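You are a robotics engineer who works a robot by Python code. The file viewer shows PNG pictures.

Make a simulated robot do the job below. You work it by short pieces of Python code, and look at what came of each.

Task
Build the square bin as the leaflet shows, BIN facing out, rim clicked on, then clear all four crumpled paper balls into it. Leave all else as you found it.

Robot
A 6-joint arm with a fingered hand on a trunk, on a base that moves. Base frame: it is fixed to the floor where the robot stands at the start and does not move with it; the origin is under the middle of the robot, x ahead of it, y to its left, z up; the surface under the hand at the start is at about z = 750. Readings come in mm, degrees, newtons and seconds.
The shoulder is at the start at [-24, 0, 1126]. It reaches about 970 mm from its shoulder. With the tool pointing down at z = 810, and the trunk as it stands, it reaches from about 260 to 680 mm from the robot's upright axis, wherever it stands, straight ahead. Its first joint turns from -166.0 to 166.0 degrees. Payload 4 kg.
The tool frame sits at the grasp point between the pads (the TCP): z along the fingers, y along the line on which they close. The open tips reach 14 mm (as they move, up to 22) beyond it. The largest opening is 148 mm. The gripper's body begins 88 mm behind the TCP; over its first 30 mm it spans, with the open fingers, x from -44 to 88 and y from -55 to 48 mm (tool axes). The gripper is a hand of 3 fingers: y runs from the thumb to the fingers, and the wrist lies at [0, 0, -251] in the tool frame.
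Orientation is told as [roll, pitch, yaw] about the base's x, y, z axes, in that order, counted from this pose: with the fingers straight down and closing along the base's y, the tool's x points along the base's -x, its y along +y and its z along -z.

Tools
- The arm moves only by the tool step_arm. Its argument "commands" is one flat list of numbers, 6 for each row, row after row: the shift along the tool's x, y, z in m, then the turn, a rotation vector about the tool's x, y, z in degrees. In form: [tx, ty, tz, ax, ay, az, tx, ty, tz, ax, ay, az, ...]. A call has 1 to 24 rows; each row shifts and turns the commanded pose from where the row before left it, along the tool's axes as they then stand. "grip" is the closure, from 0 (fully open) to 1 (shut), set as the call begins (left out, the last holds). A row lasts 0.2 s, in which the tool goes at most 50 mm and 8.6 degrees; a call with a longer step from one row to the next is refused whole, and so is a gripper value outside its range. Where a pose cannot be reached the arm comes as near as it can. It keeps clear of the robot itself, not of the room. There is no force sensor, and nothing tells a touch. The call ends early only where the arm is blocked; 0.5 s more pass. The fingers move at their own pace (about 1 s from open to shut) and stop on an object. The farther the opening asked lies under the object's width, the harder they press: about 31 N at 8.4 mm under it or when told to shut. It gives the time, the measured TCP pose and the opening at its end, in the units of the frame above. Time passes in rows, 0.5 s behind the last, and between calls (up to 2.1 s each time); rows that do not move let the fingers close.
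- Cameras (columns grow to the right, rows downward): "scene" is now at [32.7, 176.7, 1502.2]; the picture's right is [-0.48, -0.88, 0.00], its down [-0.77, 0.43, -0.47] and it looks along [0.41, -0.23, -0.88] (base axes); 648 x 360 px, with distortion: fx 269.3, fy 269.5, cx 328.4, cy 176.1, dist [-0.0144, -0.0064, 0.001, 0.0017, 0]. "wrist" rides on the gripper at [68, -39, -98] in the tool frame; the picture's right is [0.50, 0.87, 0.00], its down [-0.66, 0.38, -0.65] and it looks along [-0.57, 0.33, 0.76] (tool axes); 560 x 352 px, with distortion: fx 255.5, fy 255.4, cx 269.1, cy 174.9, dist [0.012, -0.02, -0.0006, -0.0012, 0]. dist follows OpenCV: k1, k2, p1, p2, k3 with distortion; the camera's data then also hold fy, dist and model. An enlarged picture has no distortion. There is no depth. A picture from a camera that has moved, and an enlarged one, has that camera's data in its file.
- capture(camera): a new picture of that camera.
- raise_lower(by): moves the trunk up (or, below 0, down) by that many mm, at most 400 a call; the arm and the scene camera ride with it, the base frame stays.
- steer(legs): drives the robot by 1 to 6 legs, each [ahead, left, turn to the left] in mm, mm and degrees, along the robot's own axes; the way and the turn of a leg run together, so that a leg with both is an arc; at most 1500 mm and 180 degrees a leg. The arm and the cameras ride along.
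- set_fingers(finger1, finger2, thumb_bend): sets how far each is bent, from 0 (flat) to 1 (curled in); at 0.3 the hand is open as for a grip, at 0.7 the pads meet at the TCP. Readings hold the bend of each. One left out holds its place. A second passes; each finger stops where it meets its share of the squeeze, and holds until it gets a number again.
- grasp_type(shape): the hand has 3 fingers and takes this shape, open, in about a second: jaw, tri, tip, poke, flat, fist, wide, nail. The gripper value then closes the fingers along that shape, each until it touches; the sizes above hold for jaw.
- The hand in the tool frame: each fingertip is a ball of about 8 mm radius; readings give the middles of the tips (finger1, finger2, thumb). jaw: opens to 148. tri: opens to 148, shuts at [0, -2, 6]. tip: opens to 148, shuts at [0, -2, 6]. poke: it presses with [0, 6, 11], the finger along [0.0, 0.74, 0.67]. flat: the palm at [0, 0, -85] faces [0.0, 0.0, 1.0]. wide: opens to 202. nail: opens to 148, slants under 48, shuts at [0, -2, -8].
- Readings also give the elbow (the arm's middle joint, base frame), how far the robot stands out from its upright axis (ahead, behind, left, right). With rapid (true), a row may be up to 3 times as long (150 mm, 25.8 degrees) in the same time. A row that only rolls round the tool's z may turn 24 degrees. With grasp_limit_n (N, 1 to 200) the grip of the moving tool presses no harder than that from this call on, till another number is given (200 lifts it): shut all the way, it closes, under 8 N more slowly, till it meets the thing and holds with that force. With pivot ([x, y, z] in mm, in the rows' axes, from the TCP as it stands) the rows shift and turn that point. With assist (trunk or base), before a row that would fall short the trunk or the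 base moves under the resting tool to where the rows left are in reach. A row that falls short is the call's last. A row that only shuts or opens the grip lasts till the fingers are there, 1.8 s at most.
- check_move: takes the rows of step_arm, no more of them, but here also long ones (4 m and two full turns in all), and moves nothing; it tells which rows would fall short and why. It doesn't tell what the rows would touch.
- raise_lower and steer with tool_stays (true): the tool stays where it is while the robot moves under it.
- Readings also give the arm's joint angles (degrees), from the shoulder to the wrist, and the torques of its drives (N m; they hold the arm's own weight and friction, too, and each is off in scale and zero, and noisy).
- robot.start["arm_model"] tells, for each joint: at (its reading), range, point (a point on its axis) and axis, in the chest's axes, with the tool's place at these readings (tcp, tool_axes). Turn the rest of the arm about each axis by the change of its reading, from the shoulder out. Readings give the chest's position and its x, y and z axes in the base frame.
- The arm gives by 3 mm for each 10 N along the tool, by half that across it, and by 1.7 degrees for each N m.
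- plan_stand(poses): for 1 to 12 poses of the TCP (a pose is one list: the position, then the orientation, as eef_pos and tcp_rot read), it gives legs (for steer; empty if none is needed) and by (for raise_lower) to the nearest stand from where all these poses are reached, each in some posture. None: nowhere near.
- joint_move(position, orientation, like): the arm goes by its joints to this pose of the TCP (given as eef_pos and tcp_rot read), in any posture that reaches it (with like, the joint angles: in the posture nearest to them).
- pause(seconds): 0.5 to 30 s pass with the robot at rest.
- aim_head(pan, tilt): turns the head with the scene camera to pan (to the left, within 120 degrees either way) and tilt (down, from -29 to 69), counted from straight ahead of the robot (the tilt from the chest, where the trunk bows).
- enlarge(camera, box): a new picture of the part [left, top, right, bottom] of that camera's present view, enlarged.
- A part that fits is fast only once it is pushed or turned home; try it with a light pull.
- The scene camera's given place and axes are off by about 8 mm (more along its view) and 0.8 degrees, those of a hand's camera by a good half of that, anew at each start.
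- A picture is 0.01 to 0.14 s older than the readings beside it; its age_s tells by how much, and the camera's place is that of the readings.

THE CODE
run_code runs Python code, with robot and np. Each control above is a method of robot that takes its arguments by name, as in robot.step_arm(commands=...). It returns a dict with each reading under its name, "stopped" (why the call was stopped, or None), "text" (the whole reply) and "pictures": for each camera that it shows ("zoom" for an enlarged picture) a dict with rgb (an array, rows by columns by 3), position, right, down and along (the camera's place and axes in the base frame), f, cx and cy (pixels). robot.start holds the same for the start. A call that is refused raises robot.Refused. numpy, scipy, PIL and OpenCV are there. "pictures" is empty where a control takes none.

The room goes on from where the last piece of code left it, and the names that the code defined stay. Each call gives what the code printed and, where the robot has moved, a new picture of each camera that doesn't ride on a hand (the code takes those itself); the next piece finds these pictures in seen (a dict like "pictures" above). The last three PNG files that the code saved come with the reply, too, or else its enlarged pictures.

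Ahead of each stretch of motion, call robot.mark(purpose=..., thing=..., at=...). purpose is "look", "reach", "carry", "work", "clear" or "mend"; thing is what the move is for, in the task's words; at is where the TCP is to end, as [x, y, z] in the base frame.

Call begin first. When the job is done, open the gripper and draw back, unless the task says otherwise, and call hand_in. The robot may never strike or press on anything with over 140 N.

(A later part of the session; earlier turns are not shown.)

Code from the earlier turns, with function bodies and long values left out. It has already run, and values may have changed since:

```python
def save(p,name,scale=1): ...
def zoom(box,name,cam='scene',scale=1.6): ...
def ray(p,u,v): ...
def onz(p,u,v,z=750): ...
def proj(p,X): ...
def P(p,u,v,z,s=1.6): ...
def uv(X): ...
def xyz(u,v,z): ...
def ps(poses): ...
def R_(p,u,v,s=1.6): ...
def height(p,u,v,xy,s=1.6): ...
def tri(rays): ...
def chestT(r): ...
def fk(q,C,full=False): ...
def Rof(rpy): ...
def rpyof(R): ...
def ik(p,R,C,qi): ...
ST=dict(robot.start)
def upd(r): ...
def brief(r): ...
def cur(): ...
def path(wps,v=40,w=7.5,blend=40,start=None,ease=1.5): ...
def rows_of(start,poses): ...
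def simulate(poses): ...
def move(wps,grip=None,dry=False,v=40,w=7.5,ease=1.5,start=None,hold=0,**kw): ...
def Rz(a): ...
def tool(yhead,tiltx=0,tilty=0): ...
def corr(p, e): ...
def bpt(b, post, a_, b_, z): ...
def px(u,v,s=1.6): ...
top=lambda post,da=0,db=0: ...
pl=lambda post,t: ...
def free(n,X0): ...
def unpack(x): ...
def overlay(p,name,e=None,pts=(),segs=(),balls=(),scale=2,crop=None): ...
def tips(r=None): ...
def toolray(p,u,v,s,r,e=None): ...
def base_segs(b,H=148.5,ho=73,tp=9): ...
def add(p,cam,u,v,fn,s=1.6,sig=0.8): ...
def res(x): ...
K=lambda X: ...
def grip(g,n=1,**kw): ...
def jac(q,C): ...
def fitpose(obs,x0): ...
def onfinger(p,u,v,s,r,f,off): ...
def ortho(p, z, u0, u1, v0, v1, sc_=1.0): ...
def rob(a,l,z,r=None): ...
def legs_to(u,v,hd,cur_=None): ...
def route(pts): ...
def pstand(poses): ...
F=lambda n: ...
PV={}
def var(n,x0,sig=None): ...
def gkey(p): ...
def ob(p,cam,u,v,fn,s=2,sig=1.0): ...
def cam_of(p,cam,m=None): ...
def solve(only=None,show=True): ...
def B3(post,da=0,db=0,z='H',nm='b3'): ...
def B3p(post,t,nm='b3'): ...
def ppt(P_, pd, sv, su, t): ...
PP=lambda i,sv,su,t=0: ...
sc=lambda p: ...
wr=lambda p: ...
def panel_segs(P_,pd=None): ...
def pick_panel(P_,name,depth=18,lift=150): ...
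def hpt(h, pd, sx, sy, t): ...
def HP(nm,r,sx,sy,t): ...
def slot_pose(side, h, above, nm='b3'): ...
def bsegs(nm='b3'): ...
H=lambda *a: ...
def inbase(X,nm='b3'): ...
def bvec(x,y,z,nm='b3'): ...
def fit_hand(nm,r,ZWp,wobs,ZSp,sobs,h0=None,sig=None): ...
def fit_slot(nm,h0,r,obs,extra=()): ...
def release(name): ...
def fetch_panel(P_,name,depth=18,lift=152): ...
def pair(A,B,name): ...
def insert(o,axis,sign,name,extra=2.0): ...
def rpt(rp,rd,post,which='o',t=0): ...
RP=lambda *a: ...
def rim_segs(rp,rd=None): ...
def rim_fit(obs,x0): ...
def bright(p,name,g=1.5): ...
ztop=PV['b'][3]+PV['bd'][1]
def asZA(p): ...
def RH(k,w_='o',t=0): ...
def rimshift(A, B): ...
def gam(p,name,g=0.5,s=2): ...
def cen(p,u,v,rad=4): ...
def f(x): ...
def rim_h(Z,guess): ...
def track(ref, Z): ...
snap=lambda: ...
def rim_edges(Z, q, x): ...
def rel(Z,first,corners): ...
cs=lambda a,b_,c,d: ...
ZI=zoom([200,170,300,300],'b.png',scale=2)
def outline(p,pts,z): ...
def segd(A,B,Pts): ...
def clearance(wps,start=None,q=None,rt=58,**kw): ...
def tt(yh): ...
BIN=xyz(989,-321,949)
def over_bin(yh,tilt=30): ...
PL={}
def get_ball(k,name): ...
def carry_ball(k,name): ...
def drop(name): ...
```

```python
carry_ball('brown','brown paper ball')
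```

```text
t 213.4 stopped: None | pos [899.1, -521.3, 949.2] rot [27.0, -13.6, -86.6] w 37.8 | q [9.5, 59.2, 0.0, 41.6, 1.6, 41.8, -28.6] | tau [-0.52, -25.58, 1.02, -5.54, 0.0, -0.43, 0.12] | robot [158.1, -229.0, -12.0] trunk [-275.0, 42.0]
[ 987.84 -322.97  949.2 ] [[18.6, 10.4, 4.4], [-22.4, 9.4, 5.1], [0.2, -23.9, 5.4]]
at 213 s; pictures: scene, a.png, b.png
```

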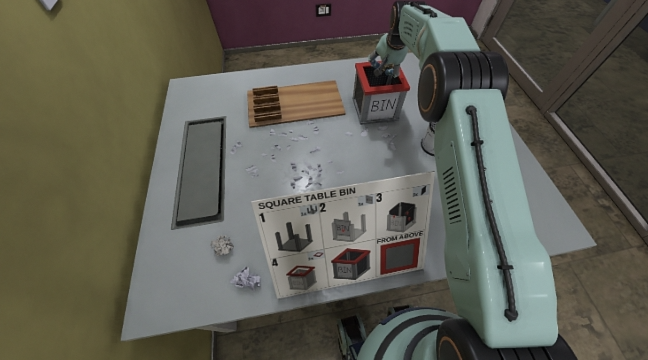

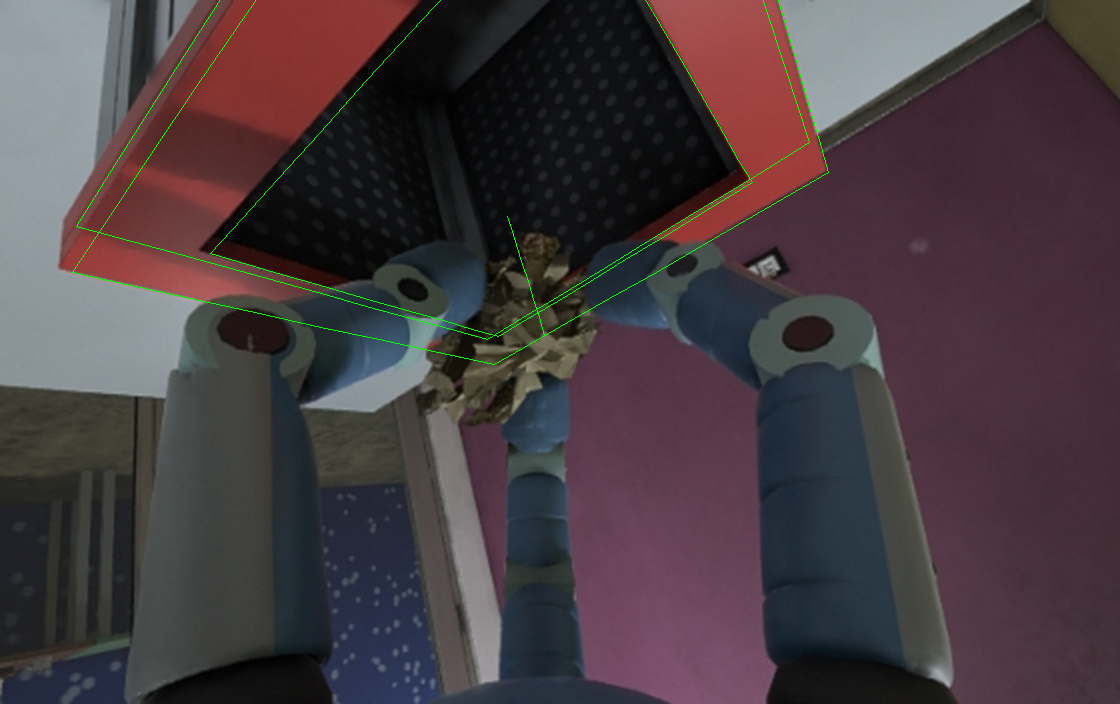

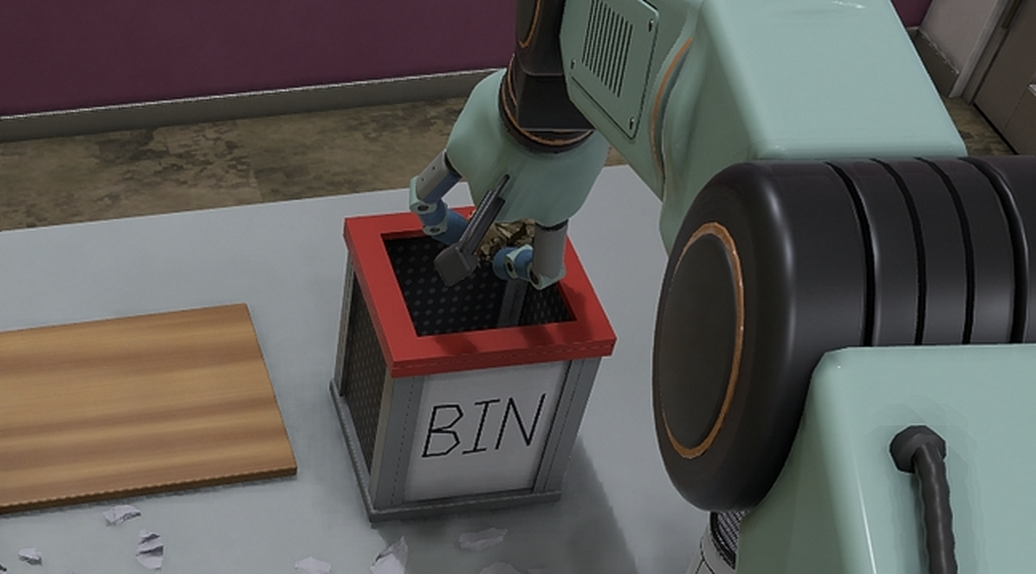

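```python
drop('brown paper ball')
k='grey';name='grey paper ball'
robot.mark(purpose='reach',thing=name,at=PL[k]['go'][-1][0].tolist())
r=move(PL[k]['go'],grip=0.3,v=49,ease=1.5);print(uv(np.array(r['eef_pos'])))
Wb=robot.capture(camera='wrist')['pictures']['wrist'];save(Wb,'a.png',1.5)
```

```text
t 214.6 stopped: None | pos [899.0, -521.5, 949.0] rot [27.0, -13.6, -86.6] w 79.1 | q [9.5, 59.2, 0.0, 41.6, 1.6, 41.7, -28.7] | tau [-0.25, -26.53, 1.15, -4.81, -0.12, -0.33, 0.15] | robot [158.1, -229.0, -12.0] trunk [-275.0, 42.0]
[[41.2, 22.5, 6.2], [-42.0, 23.2, 6.7], [0.5, -48.3, 5.9]] [0.49, 0.49, 0.49]
t 219.9 stopped: None | pos [567.0, 136.4, 771.1] rot [-0.3, -0.4, -71.7] w 102.8 | q [-50.5, 54.0, 0.0, 87.5, -10.6, 34.5, 28.7] | tau [-2.59, -23.58, 1.47, -2.83, -0.09, 0.04, 0.11] | robot [158.1, -229.0, -12.0] trunk [-275.0, 42.0]
[526.25 251.31 771.1 ]
at 220 s; pictures: scene, c.png, a.png
```

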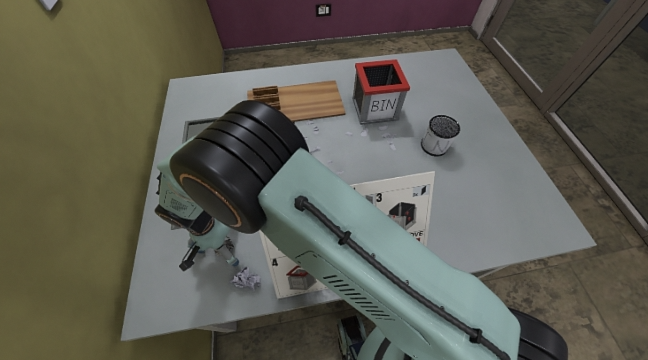

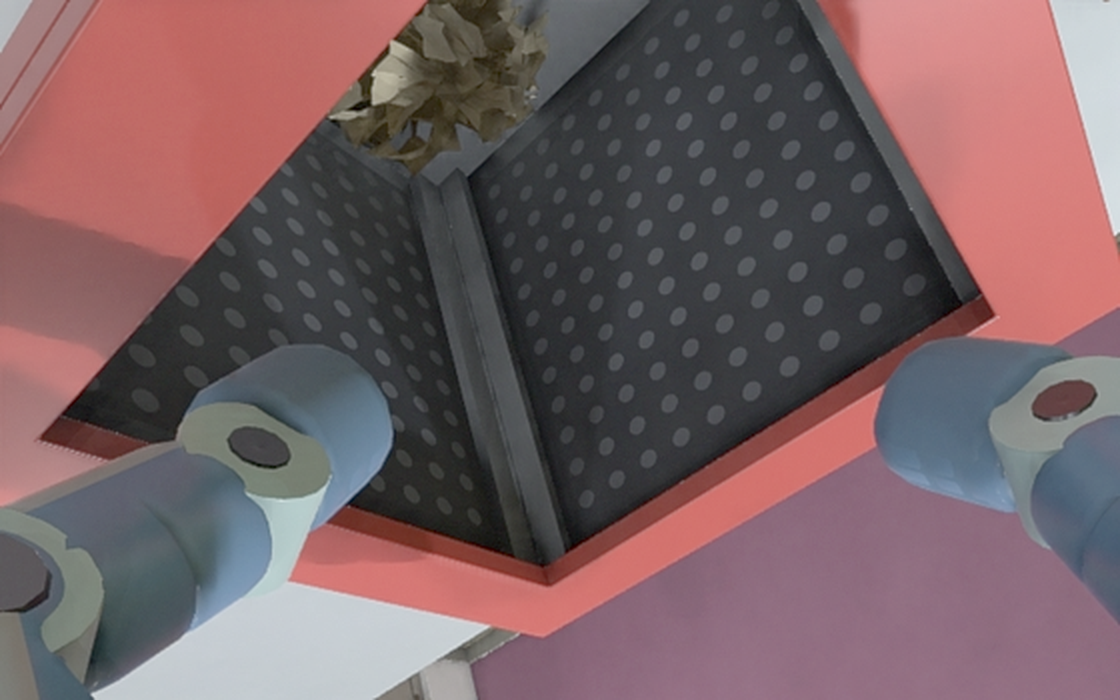

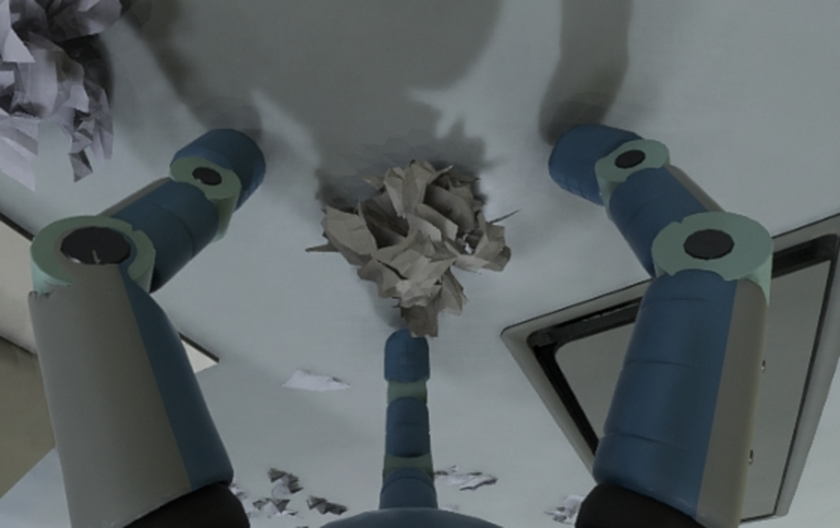

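```python
r=grip(0.725,grasp_limit_n=6)
save(robot.capture(camera='wrist')['pictures']['wrist'],'b.png',1.5)
```

```text
t 221.4 stopped: None | pos [567.1, 136.5, 771.4] rot [-0.3, -0.3, -71.7] w 42.1 | q [-50.5, 54.0, 0.0, 87.5, -10.6, 34.5, 28.6] | tau [-2.64, -22.45, 0.96, -2.6, 0.02, 0.03, 0.16] | robot [158.1, -229.0, -12.0] trunk [-275.0, 42.0]
[[24.1, 13.6, 6.2], [-24.6, 13.8, 6.5], [0.7, -29.4, 6.1]] [0.6, 0.59, 0.58]
at 221 s; pictures: scene, b.png
```

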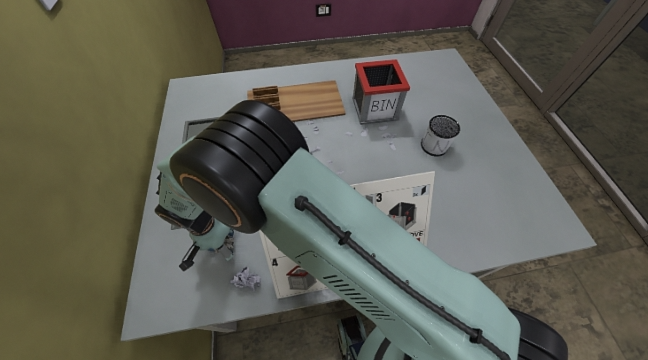

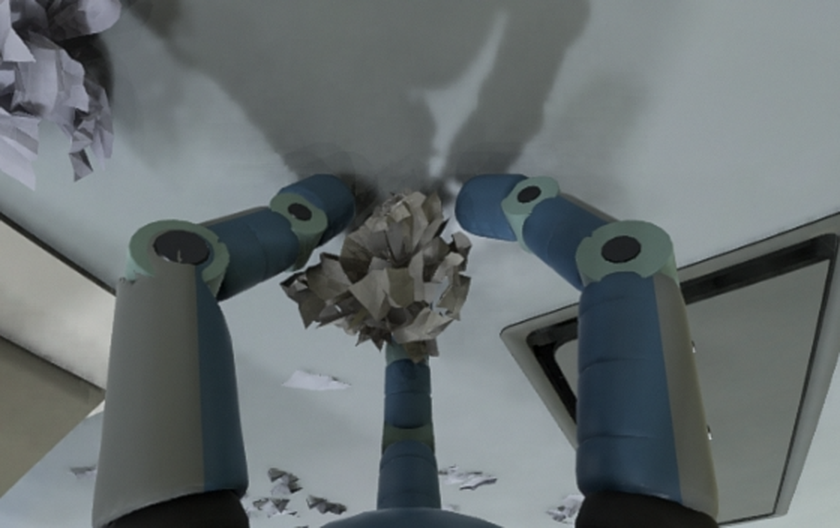

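```python
Zb=zoom([150,100,390,260],'a.png',cam='wrist',scale=2)
Zs_=zoom([185,220,265,290],'b.png',scale=2)
```

```text
at 221 s; pictures: a.png, b.png
```

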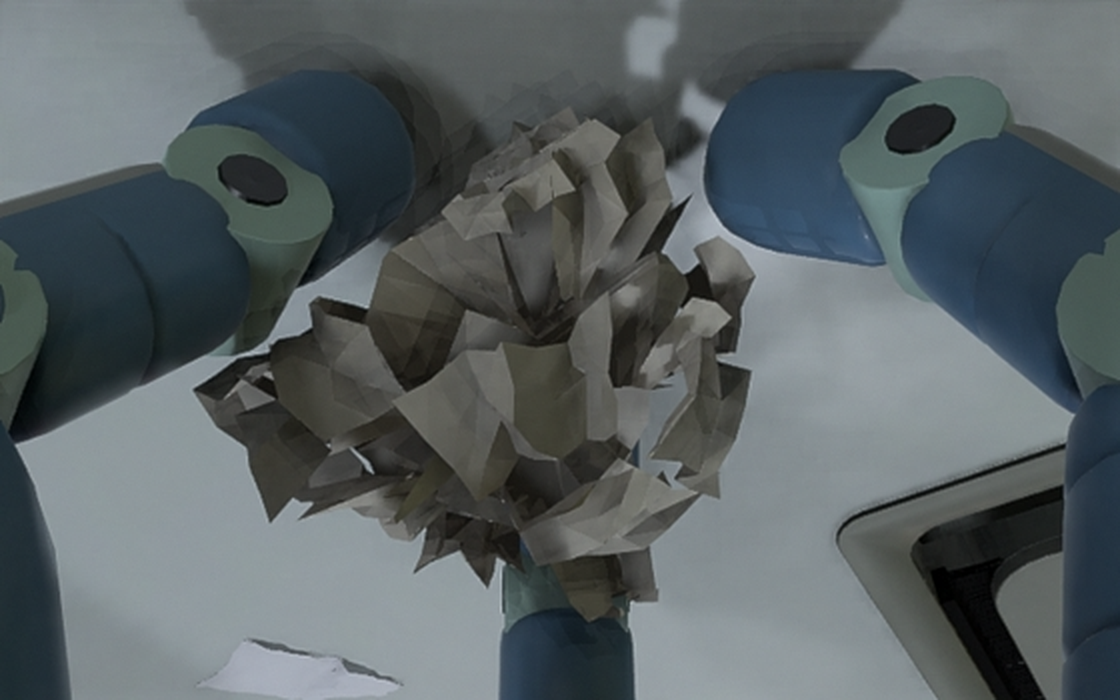

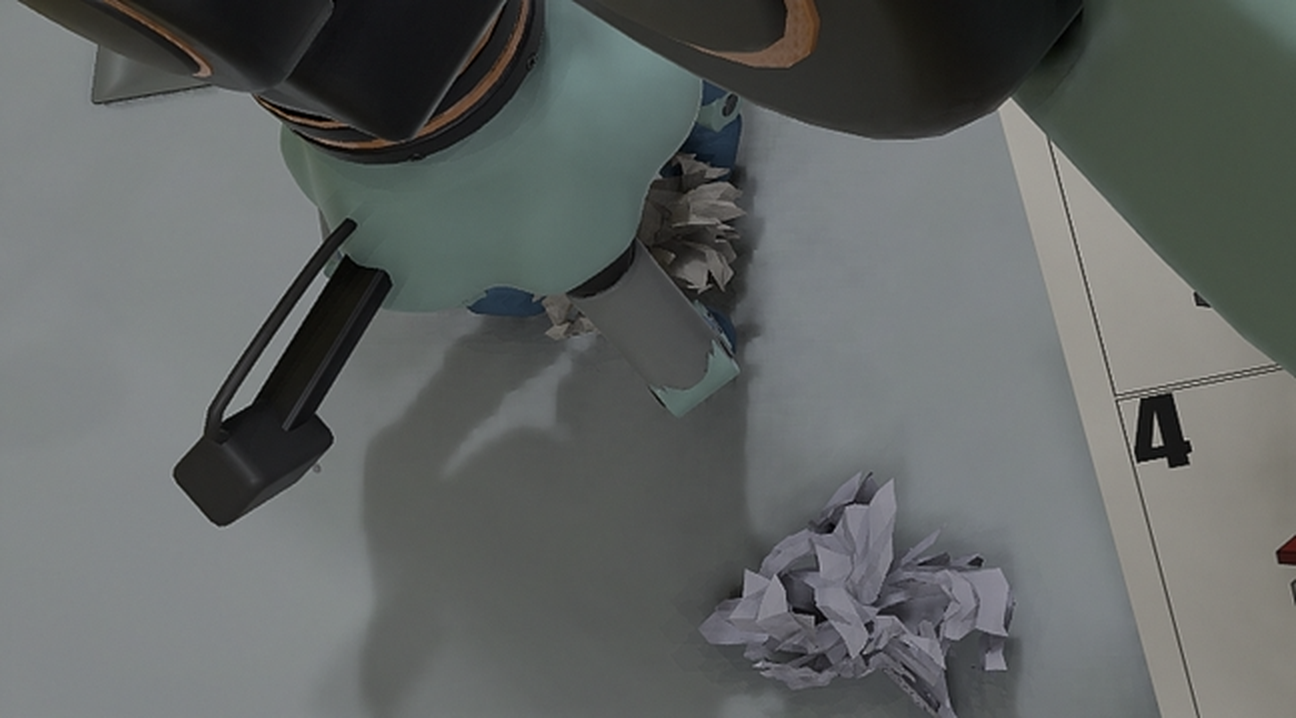

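```python
X,e=tri([R_(wr(Zb),490,365,2),R_(sc(Zs_),645,247,2)]);p,R=cur();print(uv(X),e,R.T@(X-p))
X0,e=tri([R_(wr(Wb),415,243,1.5),R_(sc(ZI),495,416,2)]);print(uv(X0),e,R.T@(X0-p))
```

```text
[527.24 240.75 774.73] [2.27, 2.27] [-9.69 -4.62 -3.25]
[530.59 252.07 759.45] [2.12, 2.12] [-1.53  4.07 11.94]
at 221 s; pictures: none, as the robot has not moved
```

```python
p,R=cur()
robot.mark(purpose='mend',thing='grey paper ball',at=(p+R@np.array([-8,-4,-4])).tolist())
r=move([(p+R@np.array([-6,-3,-4]),R,4)],grip=0.33,ease=1,hold=1)
Zb=zoom([130,80,410,256],'a.png',cam='wrist',scale=2)
Zs_=zoom([185,220,265,290],'b.png',scale=2)
```

```text
t 222.3 stopped: None | pos [566.2, 127.9, 774.0] rot [-0.3, -0.3, -71.7] w 97.7 | q [-50.0, 53.0, 0.0, 89.0, -10.7, 33.9, 28.3] | tau [-2.3, -23.36, 1.06, -3.38, -0.02, 0.12, 0.13] | robot [158.1, -229.0, -12.0] trunk [-275.0, 42.0]
at 222 s; pictures: scene, a.png, b.png
```

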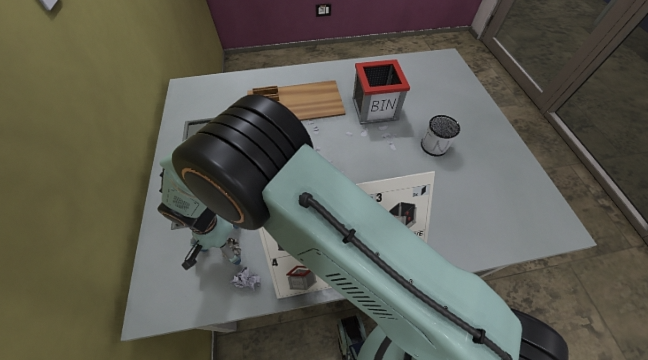

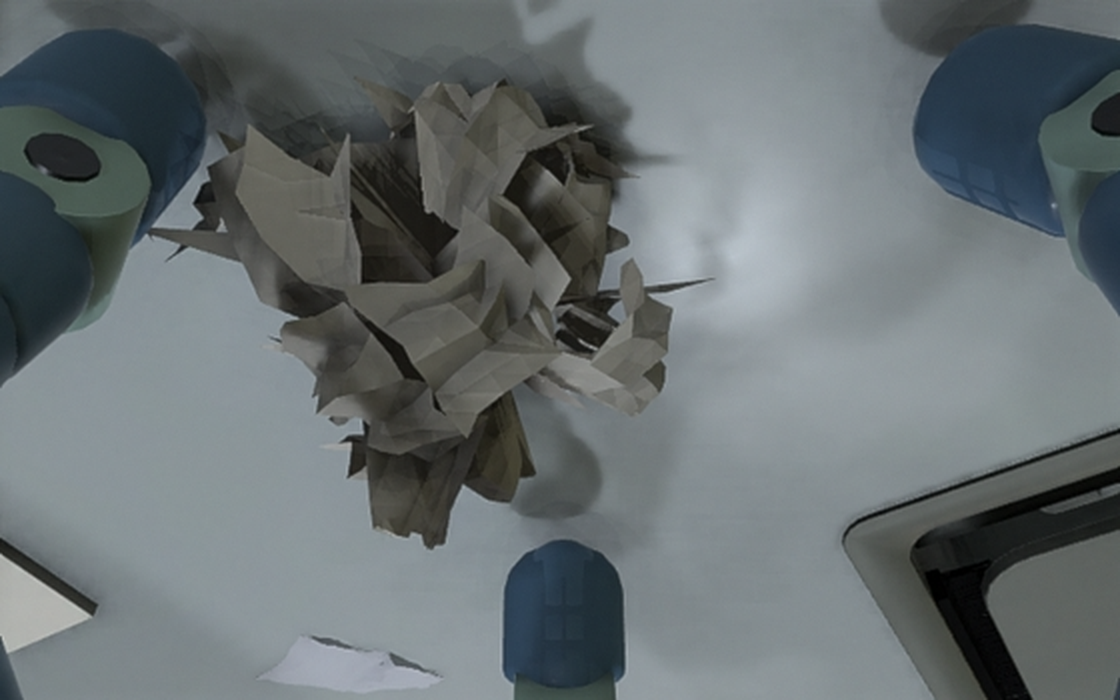

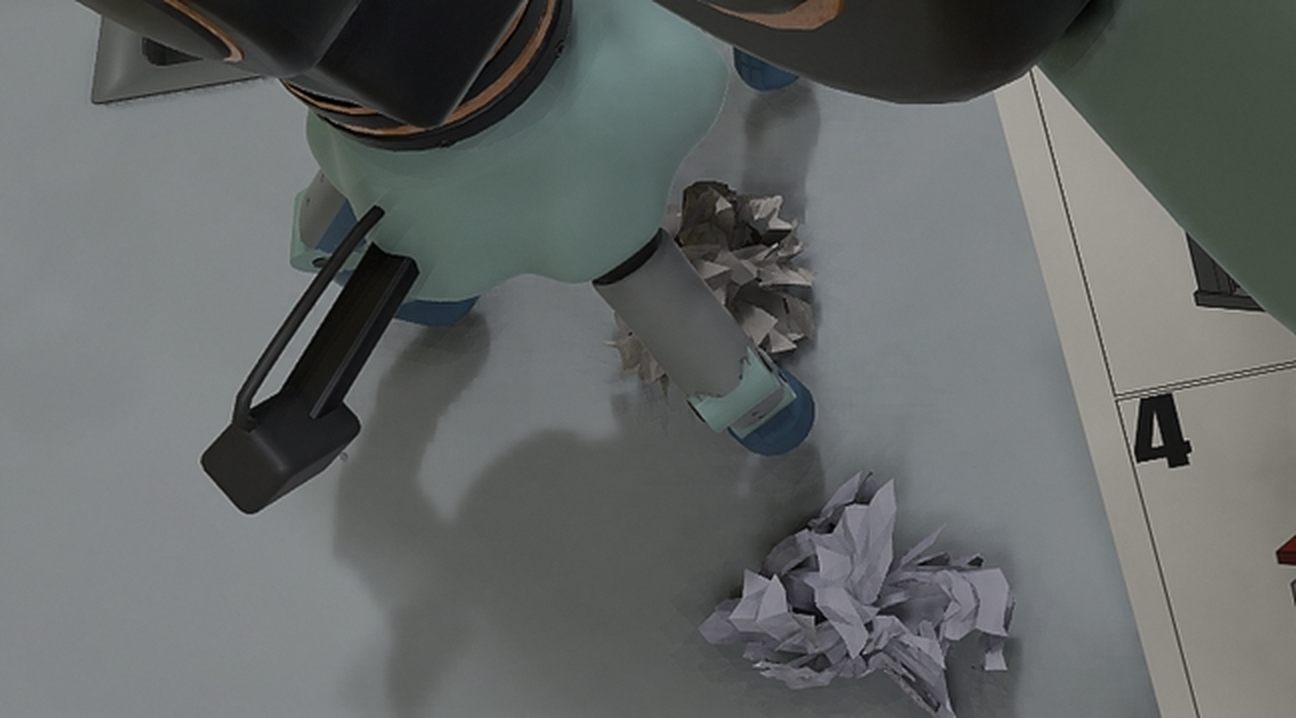

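```python
p,R=cur()
X,e=tri([R_(wr(Zb),435,300,2),R_(sc(Zs_),715,285,2)]);print(uv(X),e,R.T@(X-p))
for z in (765,770):
    print(z,R.T@(P(wr(Zb),435,300,z,2)-p),R.T@(P(sc(Zs_),715,285,z,2)-p))
print([ (R.T@(P(sc(Zs_),u,v,768,2)-p))[:2].round(0).tolist() for u,v in ((700,182),(795,205),(816,275),(805,350),(650,385),(612,340))])
print([ (R.T@(P(wr(Zb),u,v,768,2)-p))[:2].round(0).tolist() for u,v in ((200,190),(430,85),(600,130),(670,320),(640,415),(420,545),(285,340))])
print('thumb tip seen',R.T@(P(sc(Zs_),775,415,768,2)-p),ST['fingertips'])
```

```text
[520.51 227.19 760.01] [0.46, 0.46] [-10.03 -13.62  14.11]
765 [ -6.23 -15.29   9.11] [-10.51 -15.47   9.14]
770 [ -2.67 -16.52   4.1 ] [-10.88 -17.82   4.15]
[[-22.0, 11.0], [-39.0, -11.0], [-33.0, -32.0], [-20.0, -48.0], [16.0, -30.0], [18.0, -12.0]]
[[-3.0, -48.0], [23.0, -29.0], [27.0, -10.0], [9.0, 12.0], [-8.0, 18.0], [-50.0, 3.0], [-20.0, -31.0]]
thumb tip seen [ -5.15 -58.15   6.33] [[49.4, 27.7, 5.7], [-49.2, 28.6, 6.4], [-0.1, -58.1, 6.3]]
at 222 s; pictures: none, as the robot has not moved
```

```python
p,R=cur()
t_=p+R@np.array([-5.5,-16,0]);t_[2]=776.5
robot.mark(purpose='mend',thing='grey paper ball',at=t_.tolist())
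r=move([(t_,R,8)],ease=1)
r=grip(1.0,grasp_limit_n=4)
Zb=zoom([130,80,410,256],'a.png',cam='wrist',scale=2)
Zs_=zoom([185,220,265,290],'b.png',scale=2)
```

```text
t 223.6 stopped: None | pos [552.4, 117.2, 778.5] rot [-0.2, -0.1, -71.7] w 97.9 | q [-50.1, 50.9, 0.0, 93.6, -11.4, 31.4, 29.4] | tau [-2.61, -22.36, 0.85, -2.42, 0.01, 0.06, 0.08] | robot [158.1, -229.0, -12.0] trunk [-275.0, 42.0]
t 225.7 stopped: None | pos [552.5, 117.3, 778.7] rot [-0.2, -0.1, -71.7] w 52.9 | q [-50.1, 50.8, 0.0, 93.6, -11.4, 31.5, 29.4] | tau [-2.2, -21.34, 0.56, -2.34, -0.03, 0.12, 0.1] | robot [158.1, -229.0, -12.0] trunk [-275.0, 42.0]
[[30.0, 17.1, 6.6], [-31.0, 17.9, 5.2], [-0.5, -35.2, 6.6]] [0.56, 0.55, 0.56]
at 226 s; pictures: scene, a.png, b.png
```

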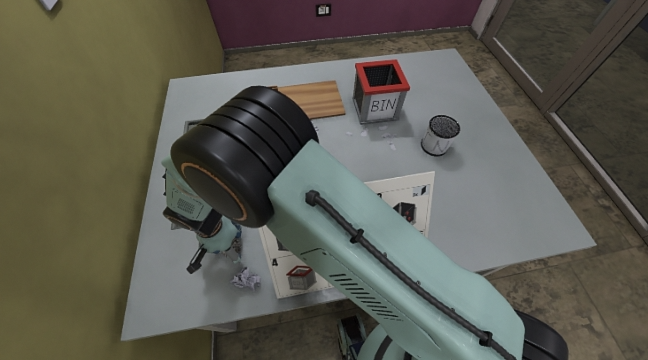

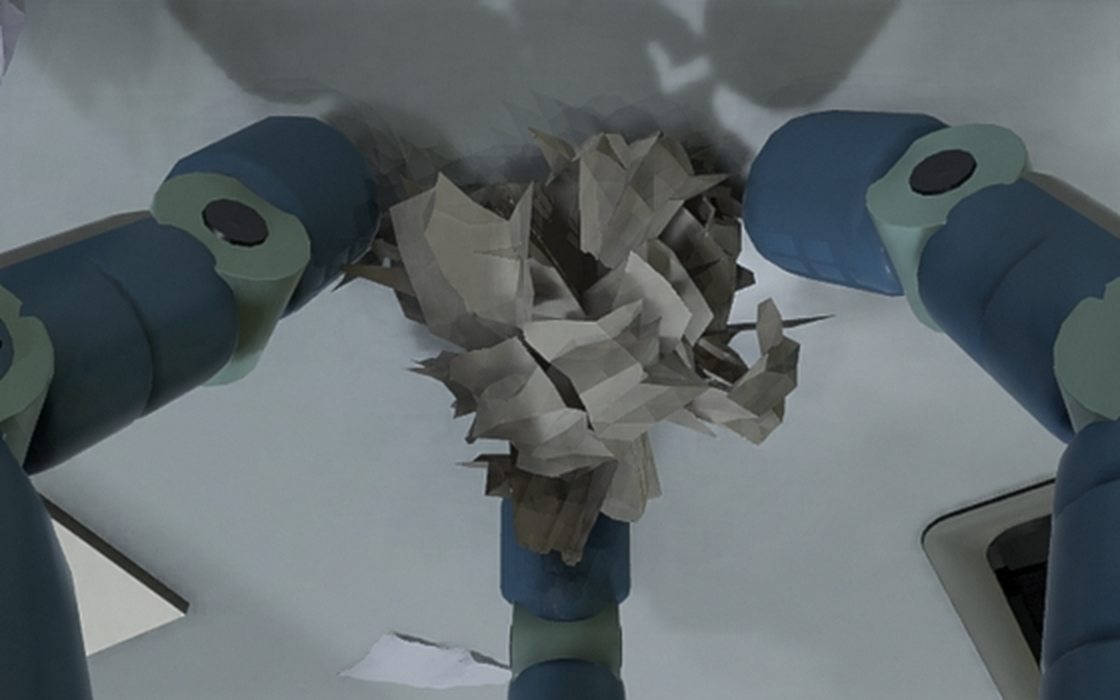

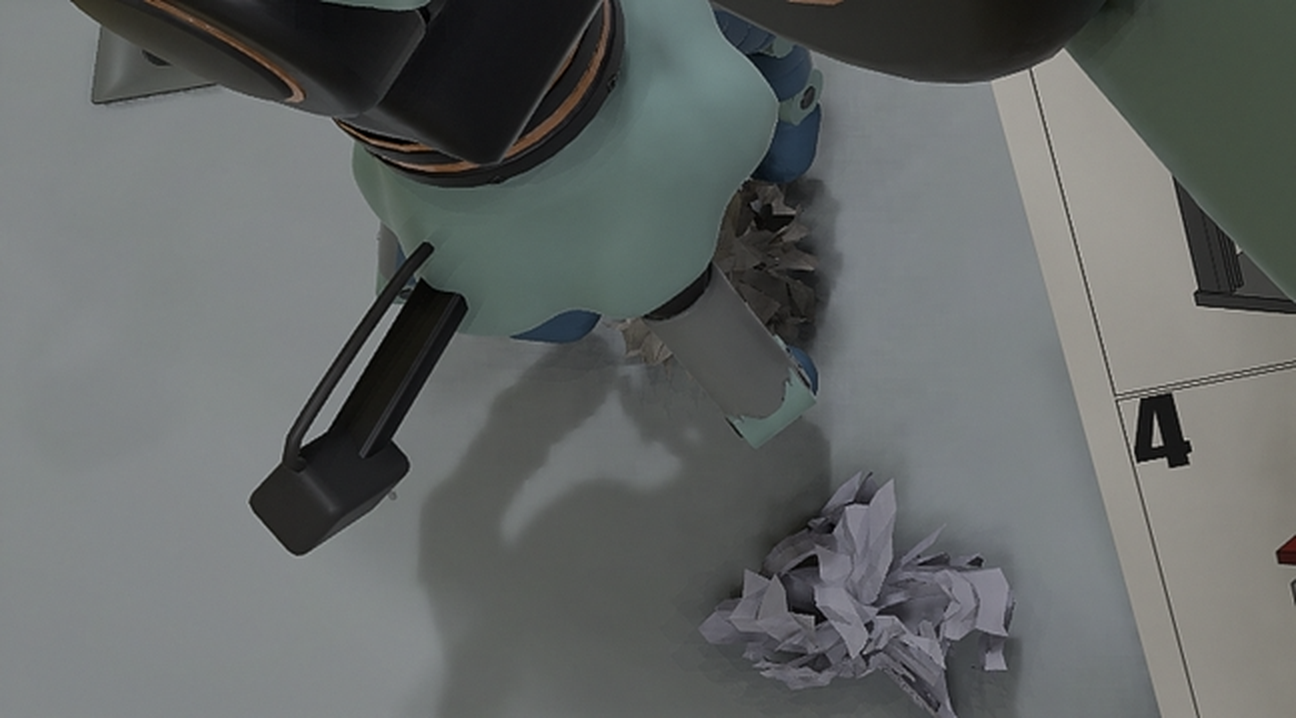

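```python
def carry_ball(k,name,w_):
    robot.mark(purpose='carry',thing=name,at=BIN.tolist())
    r=move(PL[k]['back'],v=48,ease=2,grip=1-(w_-5)/148);print(uv(np.array(r['eef_pos'])),r['fingertips'])
    Wp=robot.capture(camera='wrist')['pictures']['wrist'];p,R=cur()
    overlay(wr(Wp),'a.png',segs=rim_segs(np.r_[BIN[:2],ztop+6,PV['b3'][2]])+[(p,p-[0,0,39])])
PL['grey']['back'][0]=(xyz(524,243,840),tt(30),25)
carry_ball('grey','grey paper ball',52.9)
ZP=zoom([215,250,295,305],'b.png',scale=2)
```

```text
t 230.8 stopped: None | pos [900.1, -519.1, 947.1] rot [27.1, -13.7, -86.3] w 54.4 | q [9.5, 59.1, 0.0, 42.3, 1.7, 41.0, -29.2] | tau [-0.17, -27.82, 0.45, -5.28, -0.11, -0.37, 0.17] | robot [158.1, -229.0, -12.0] trunk [-275.0, 42.0]
[ 988.36 -320.62  947.1 ] [[29.1, 16.5, 4.6], [-28.3, 17.7, 4.1], [0.4, -33.7, 4.8]]
at 231 s; pictures: scene, a.png, b.png
```

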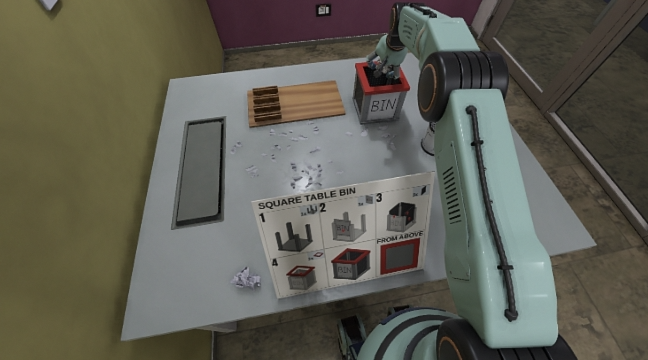

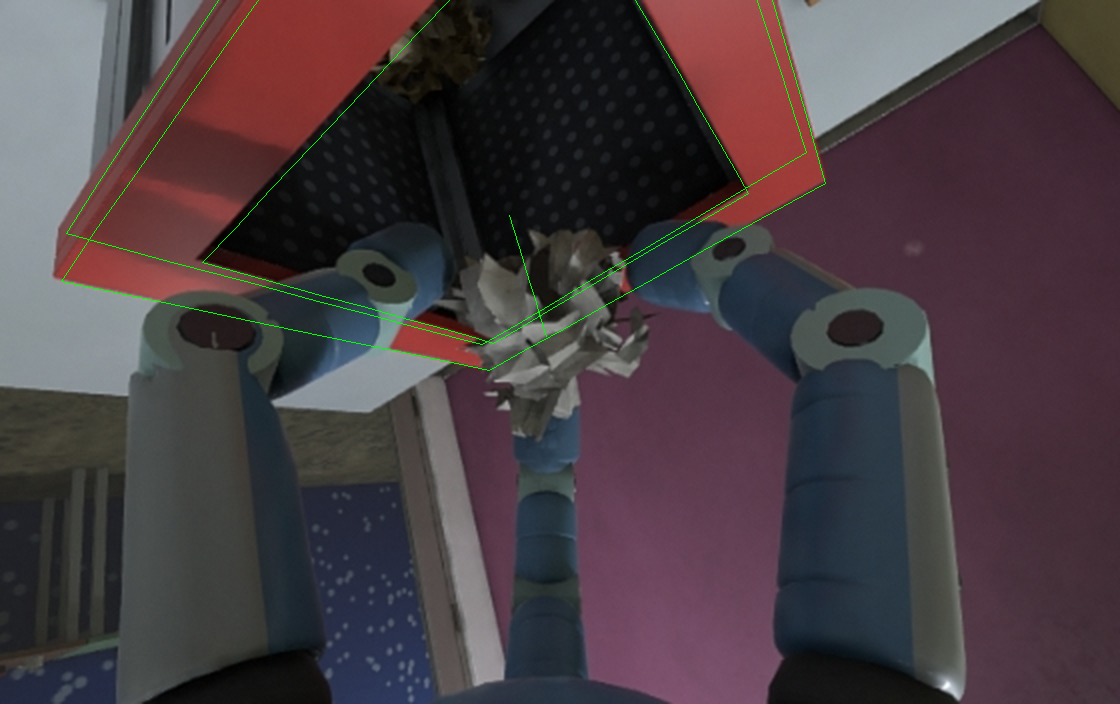

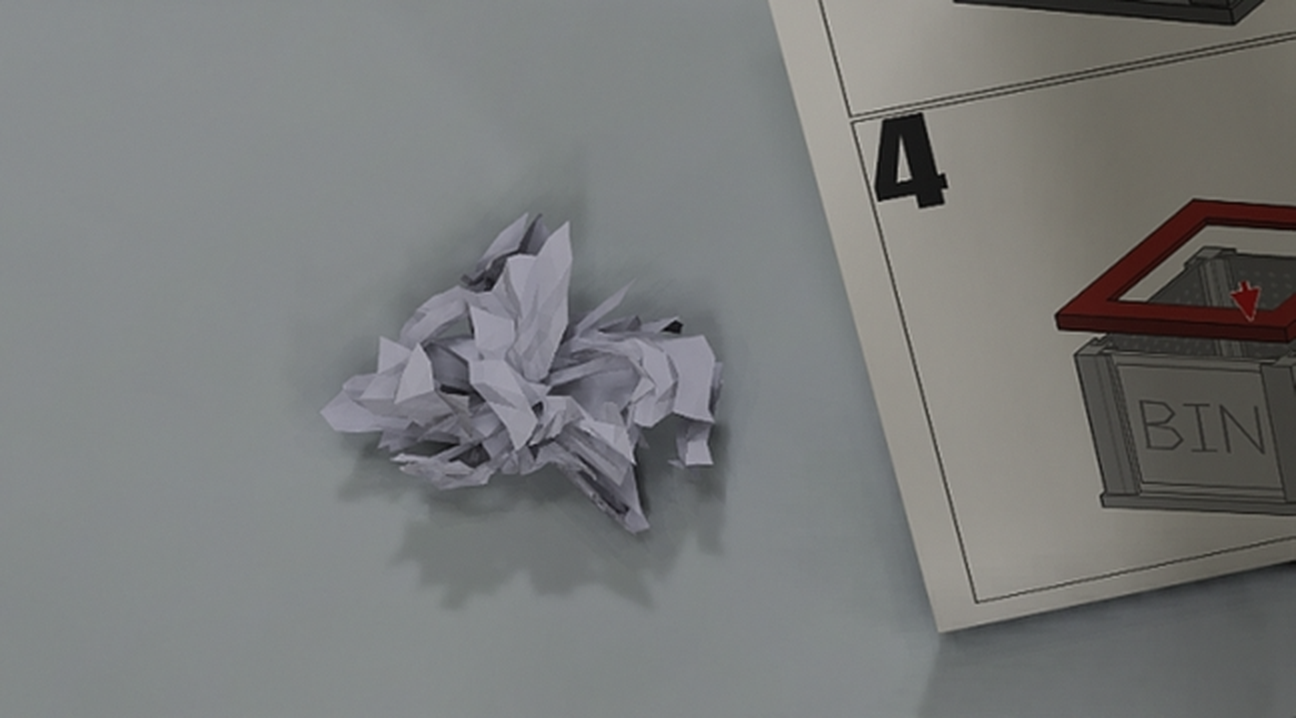

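```python
def drop(name,g=0.44):
    robot.mark(purpose='clear',thing=name,at=(BIN+[0,0,35]).tolist())
    r=grip(g)
    Z=robot.enlarge(camera='wrist',box=[90,0,410,200])['pictures']['zoom'];gam(Z,'c.png',0.6,2)
drop('grey paper ball')
k='purple';name='purple paper ball'
PL[k]['go'][-2]=(xyz(424,190,812),tt(30),22);PL[k]['go'][-1]=(xyz(424,189,776),tt(30),15)
robot.mark(purpose='reach',thing=name,at=PL[k]['go'][-1][0].tolist())
r=move(PL[k]['go'],grip=0.3,v=49,ease=1.5);print(uv(np.array(r['eef_pos'])))
Zb=zoom([130,80,410,256],'a.png',cam='wrist',scale=2)
save(robot.capture(camera='wrist')['pictures']['wrist'],'b.png',2)
```

```text
t 231.9 stopped: None | pos [900.1, -518.9, 947.4] rot [27.2, -13.9, -86.1] w 81.8 | q [9.4, 59.1, 0.0, 42.4, 1.7, 40.9, -29.1] | tau [-0.31, -26.56, 0.77, -5.22, -0.02, -0.44, 0.13] | robot [158.1, -229.0, -12.0] trunk [-275.0, 42.0]
[[42.0, 22.9, 6.6], [-42.1, 24.7, 5.7], [0.4, -48.8, 6.5]] [0.48, 0.48, 0.48]
t 238.2 stopped: None | pos [456.4, 98.0, 778.6] rot [-0.3, 0.0, -72.4] w 102.4 | q [-55.4, 44.6, 0.0, 112.2, -18.3, 20.0, 42.8] | tau [-2.24, -19.9, 0.75, -1.09, -0.13, -0.03, 0.09] | robot [158.1, -229.0, -12.0] trunk [-275.0, 42.0]
[426.05 190.75 778.6 ]
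at 238 s; pictures: scene, c.png, a.png, b.png
```

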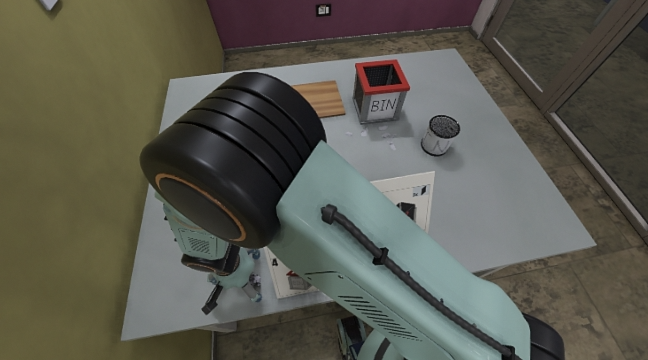

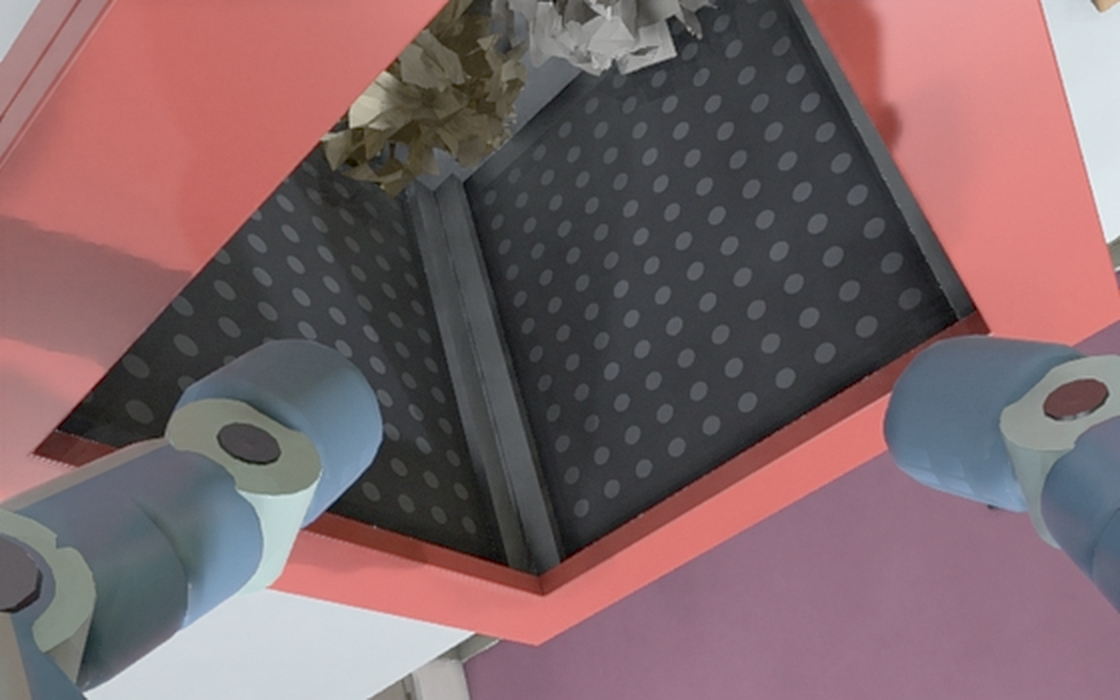

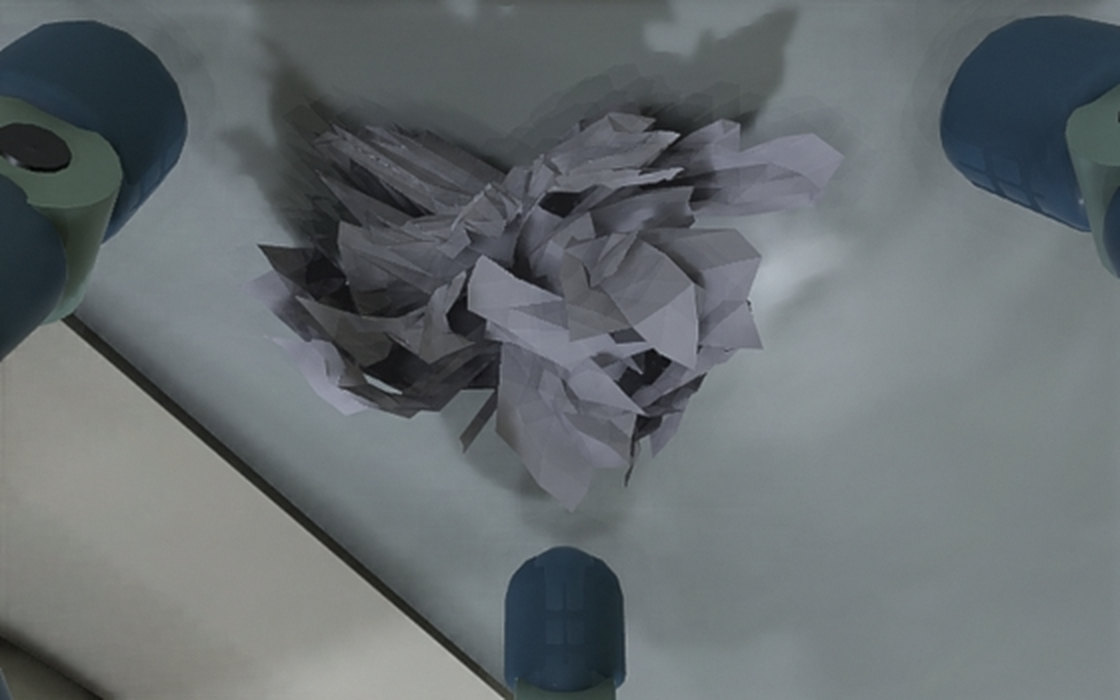

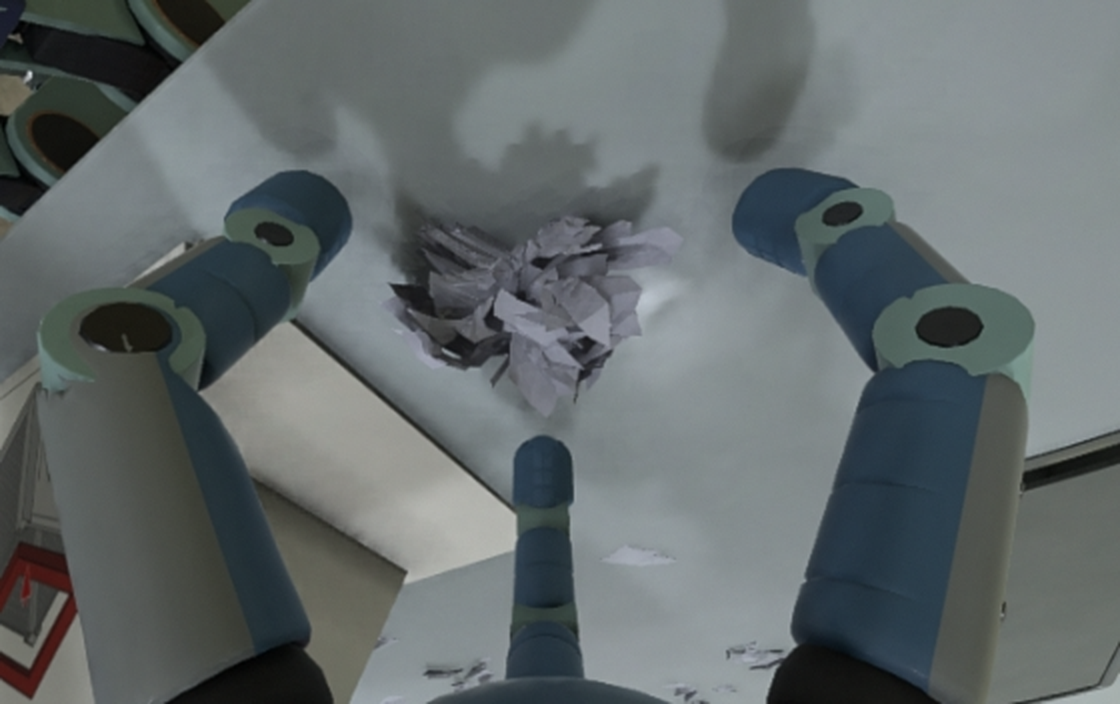

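```python
import inspect
print(PL['purple'])
print(cur())
zoom([130,80,410,256],'a.png',cam='wrist',scale=2)
```

```text
{'go': [(array([ 886.68, -514.15,  984.  ]), None, 25), (array([ 810.02, -325.53,  975.  ]), array([[-0.11,  0.96,  0.24],
       [ 0.99,  0.13, -0.09],
       [-0.12,  0.23, -0.97]])), (array([694.44,  92.64, 935.  ]), array([[-0.31,  0.95,  0.  ],
       [ 0.95,  0.31,  0.  ],
       [ 0.  ,  0.  , -1.  ]])), (array([553.95, 153.17, 890.  ]), array([[-0.31,  0.95,  0.  ],
       [ 0.95,  0.31,  0.  ],
       [ 0.  ,  0.  , -1.  ]])), (array([465.3, 120.9, 850. ]), array([[-0.31,  0.95,  0.  ],
       [ 0.95,  0.31,  0.  ],
       [ 0.  ,  0.  , -1.  ]]), 35), (array([454.24,  97.69, 812.  ]), array([[-0.31,  0.95,  0.  ],
       [ 0.95,  0.31,  0.  ],
       [ 0.  ,  0.  , -1.  ]]), 22), (array([454.03,  96.72, 776.  ]), array([[-0.31,  0.95,  0.  ],
       [ 0.95,  0.31,  0.  ],
       [ 0.  ,  0.  , -1.  ]]), 15)], 'back': [(array([459.25, 106.85, 815.  ]), array([[-0.31,  0.95,  0.  ],
       [ 0.95,  0.31,  0.  ],
       [ 0.  ,  0.  , -1.  ]]), 22), (array([544.17, 155.25, 880.  ]), array([[-0.31,  0.95,  0.  ],
       [ 0.95,  0.31,  0.  ],
       [ 0.  ,  0.  , -1.  ]]), 35), (array([694.44,  92.64, 925.  ]), array([[-0.31,  0.95,  0.  ],
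       [ 0.95,  0.31,  0.  ],
       [ 0.  ,  0.  , -1.  ]])), (array([ 852.38, -390.76,  985.  ]), array([[-0.06,  0.88,  0.47],
       [ 0.97,  0.16, -0.18],
       [-0.24,  0.44, -0.87]])), (array([ 900.65, -519.61,  977.  ]), array([[-0.06,  0.88,  0.47],
       [ 0.97,  0.16, -0.18],
       [-0.24,  0.44, -0.87]])), (array([ 900.65, -519.61,  949.  ]), array([[-0.06,  0.88,  0.47],
       [ 0.97,  0.16, -0.18],
       [-0.24,  0.44, -0.87]]), 18)]}
(array([456.4,  98. , 778.6]), array([[-0.3 ,  0.95, -0.  ],
       [ 0.95,  0.3 , -0.  ],
       [ 0.  , -0.01, -1.  ]]))
at 238 s; pictures: a.png
```

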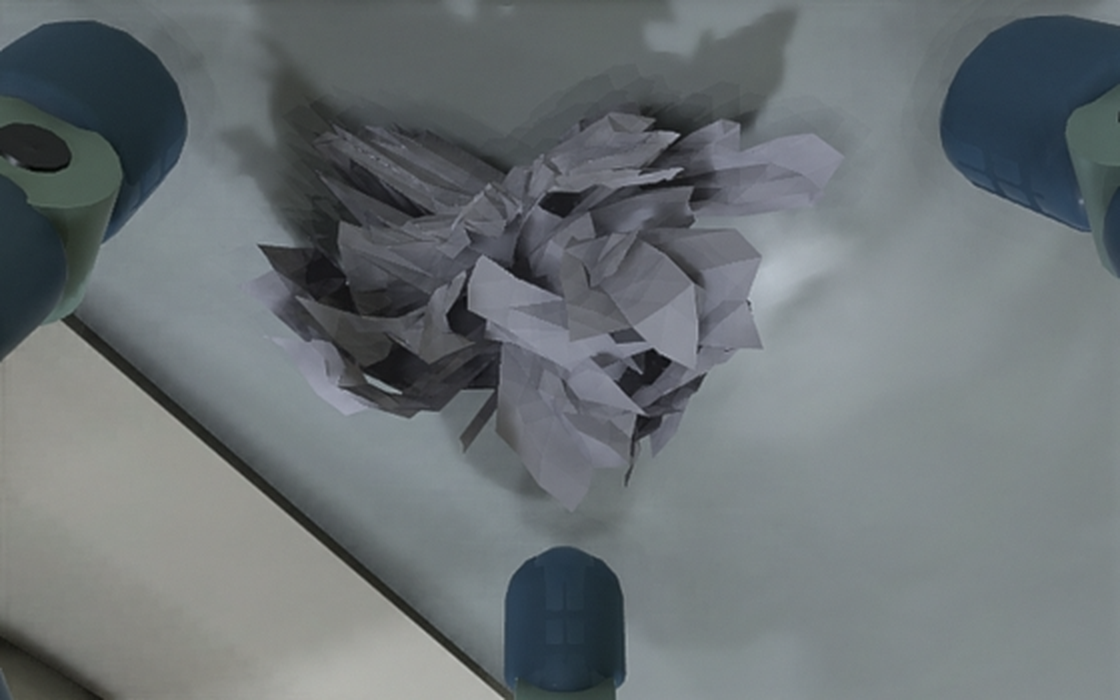

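```python
p,R=cur()
robot.mark(purpose='reach',thing='purple paper ball',at=(p-[0,0,2]).tolist())
r=upd(robot.step_arm(commands=[0,0,0.002,0,0,0],grip=1.0,grasp_limit_n=4));brief(r);print(r['fingertips'],r['bend'])
print(r['text'])
zoom([130,80,410,256],'a.png',cam='wrist',scale=2)
```

```text
t 238.9 stopped: None | pos [456.8, 97.5, 776.2] rot [-0.3, 0.0, -72.4] w 91.0 | q [-55.3, 44.9, 0.0, 112.1, -18.4, 19.8, 42.9] | tau [-2.57, -19.9, 1.3, -1.36, -0.12, 0.1, 0.18] | robot [158.1, -229.0, -12.0] trunk [-275.0, 42.0]
[[43.6, 25.5, 5.7], [-45.8, 25.9, 6.1], [-0.6, -54.5, 5.7]] [0.47, 0.46, 0.45]
time: 238.9
eef_pos: [456.8, 97.5, 776.2]
tcp_rot: [-0.3, 0.0, -72.4]
width: 91.0
shape: tri
bend: [0.47, 0.46, 0.45]
fingertips: [[43.6, 25.5, 5.7], [-45.8, 25.9, 6.1], [-0.6, -54.5, 5.7]]
joint angles: [-55.3, 44.9, 0.0, 112.1, -18.4, 19.8, 42.9]
joint torques: [-2.57, -19.9, 1.3, -1.36, -0.12, 0.1, 0.18]
elbow: [372.0, -28.4, 1340.9]
joints allow a turn about the tool's z of: [130.0, -210.0]
trunk travel left (down, up): [-275.0, 42.0]
robot x, y, heading: [158.1, -229.0, -12.0]
stands out: [300.0, 278.0, 458.0, 260.0]
chest position: [103.7, -214.5, 1129.6]
chest axes: [[0.9697, -0.2057, -0.1318], [0.2075, 0.9782, 0.0], [0.129, -0.0274, 0.9913]]
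head pan, tilt: [-9.9, 58.1]
at 239 s; pictures: scene, a.png
```

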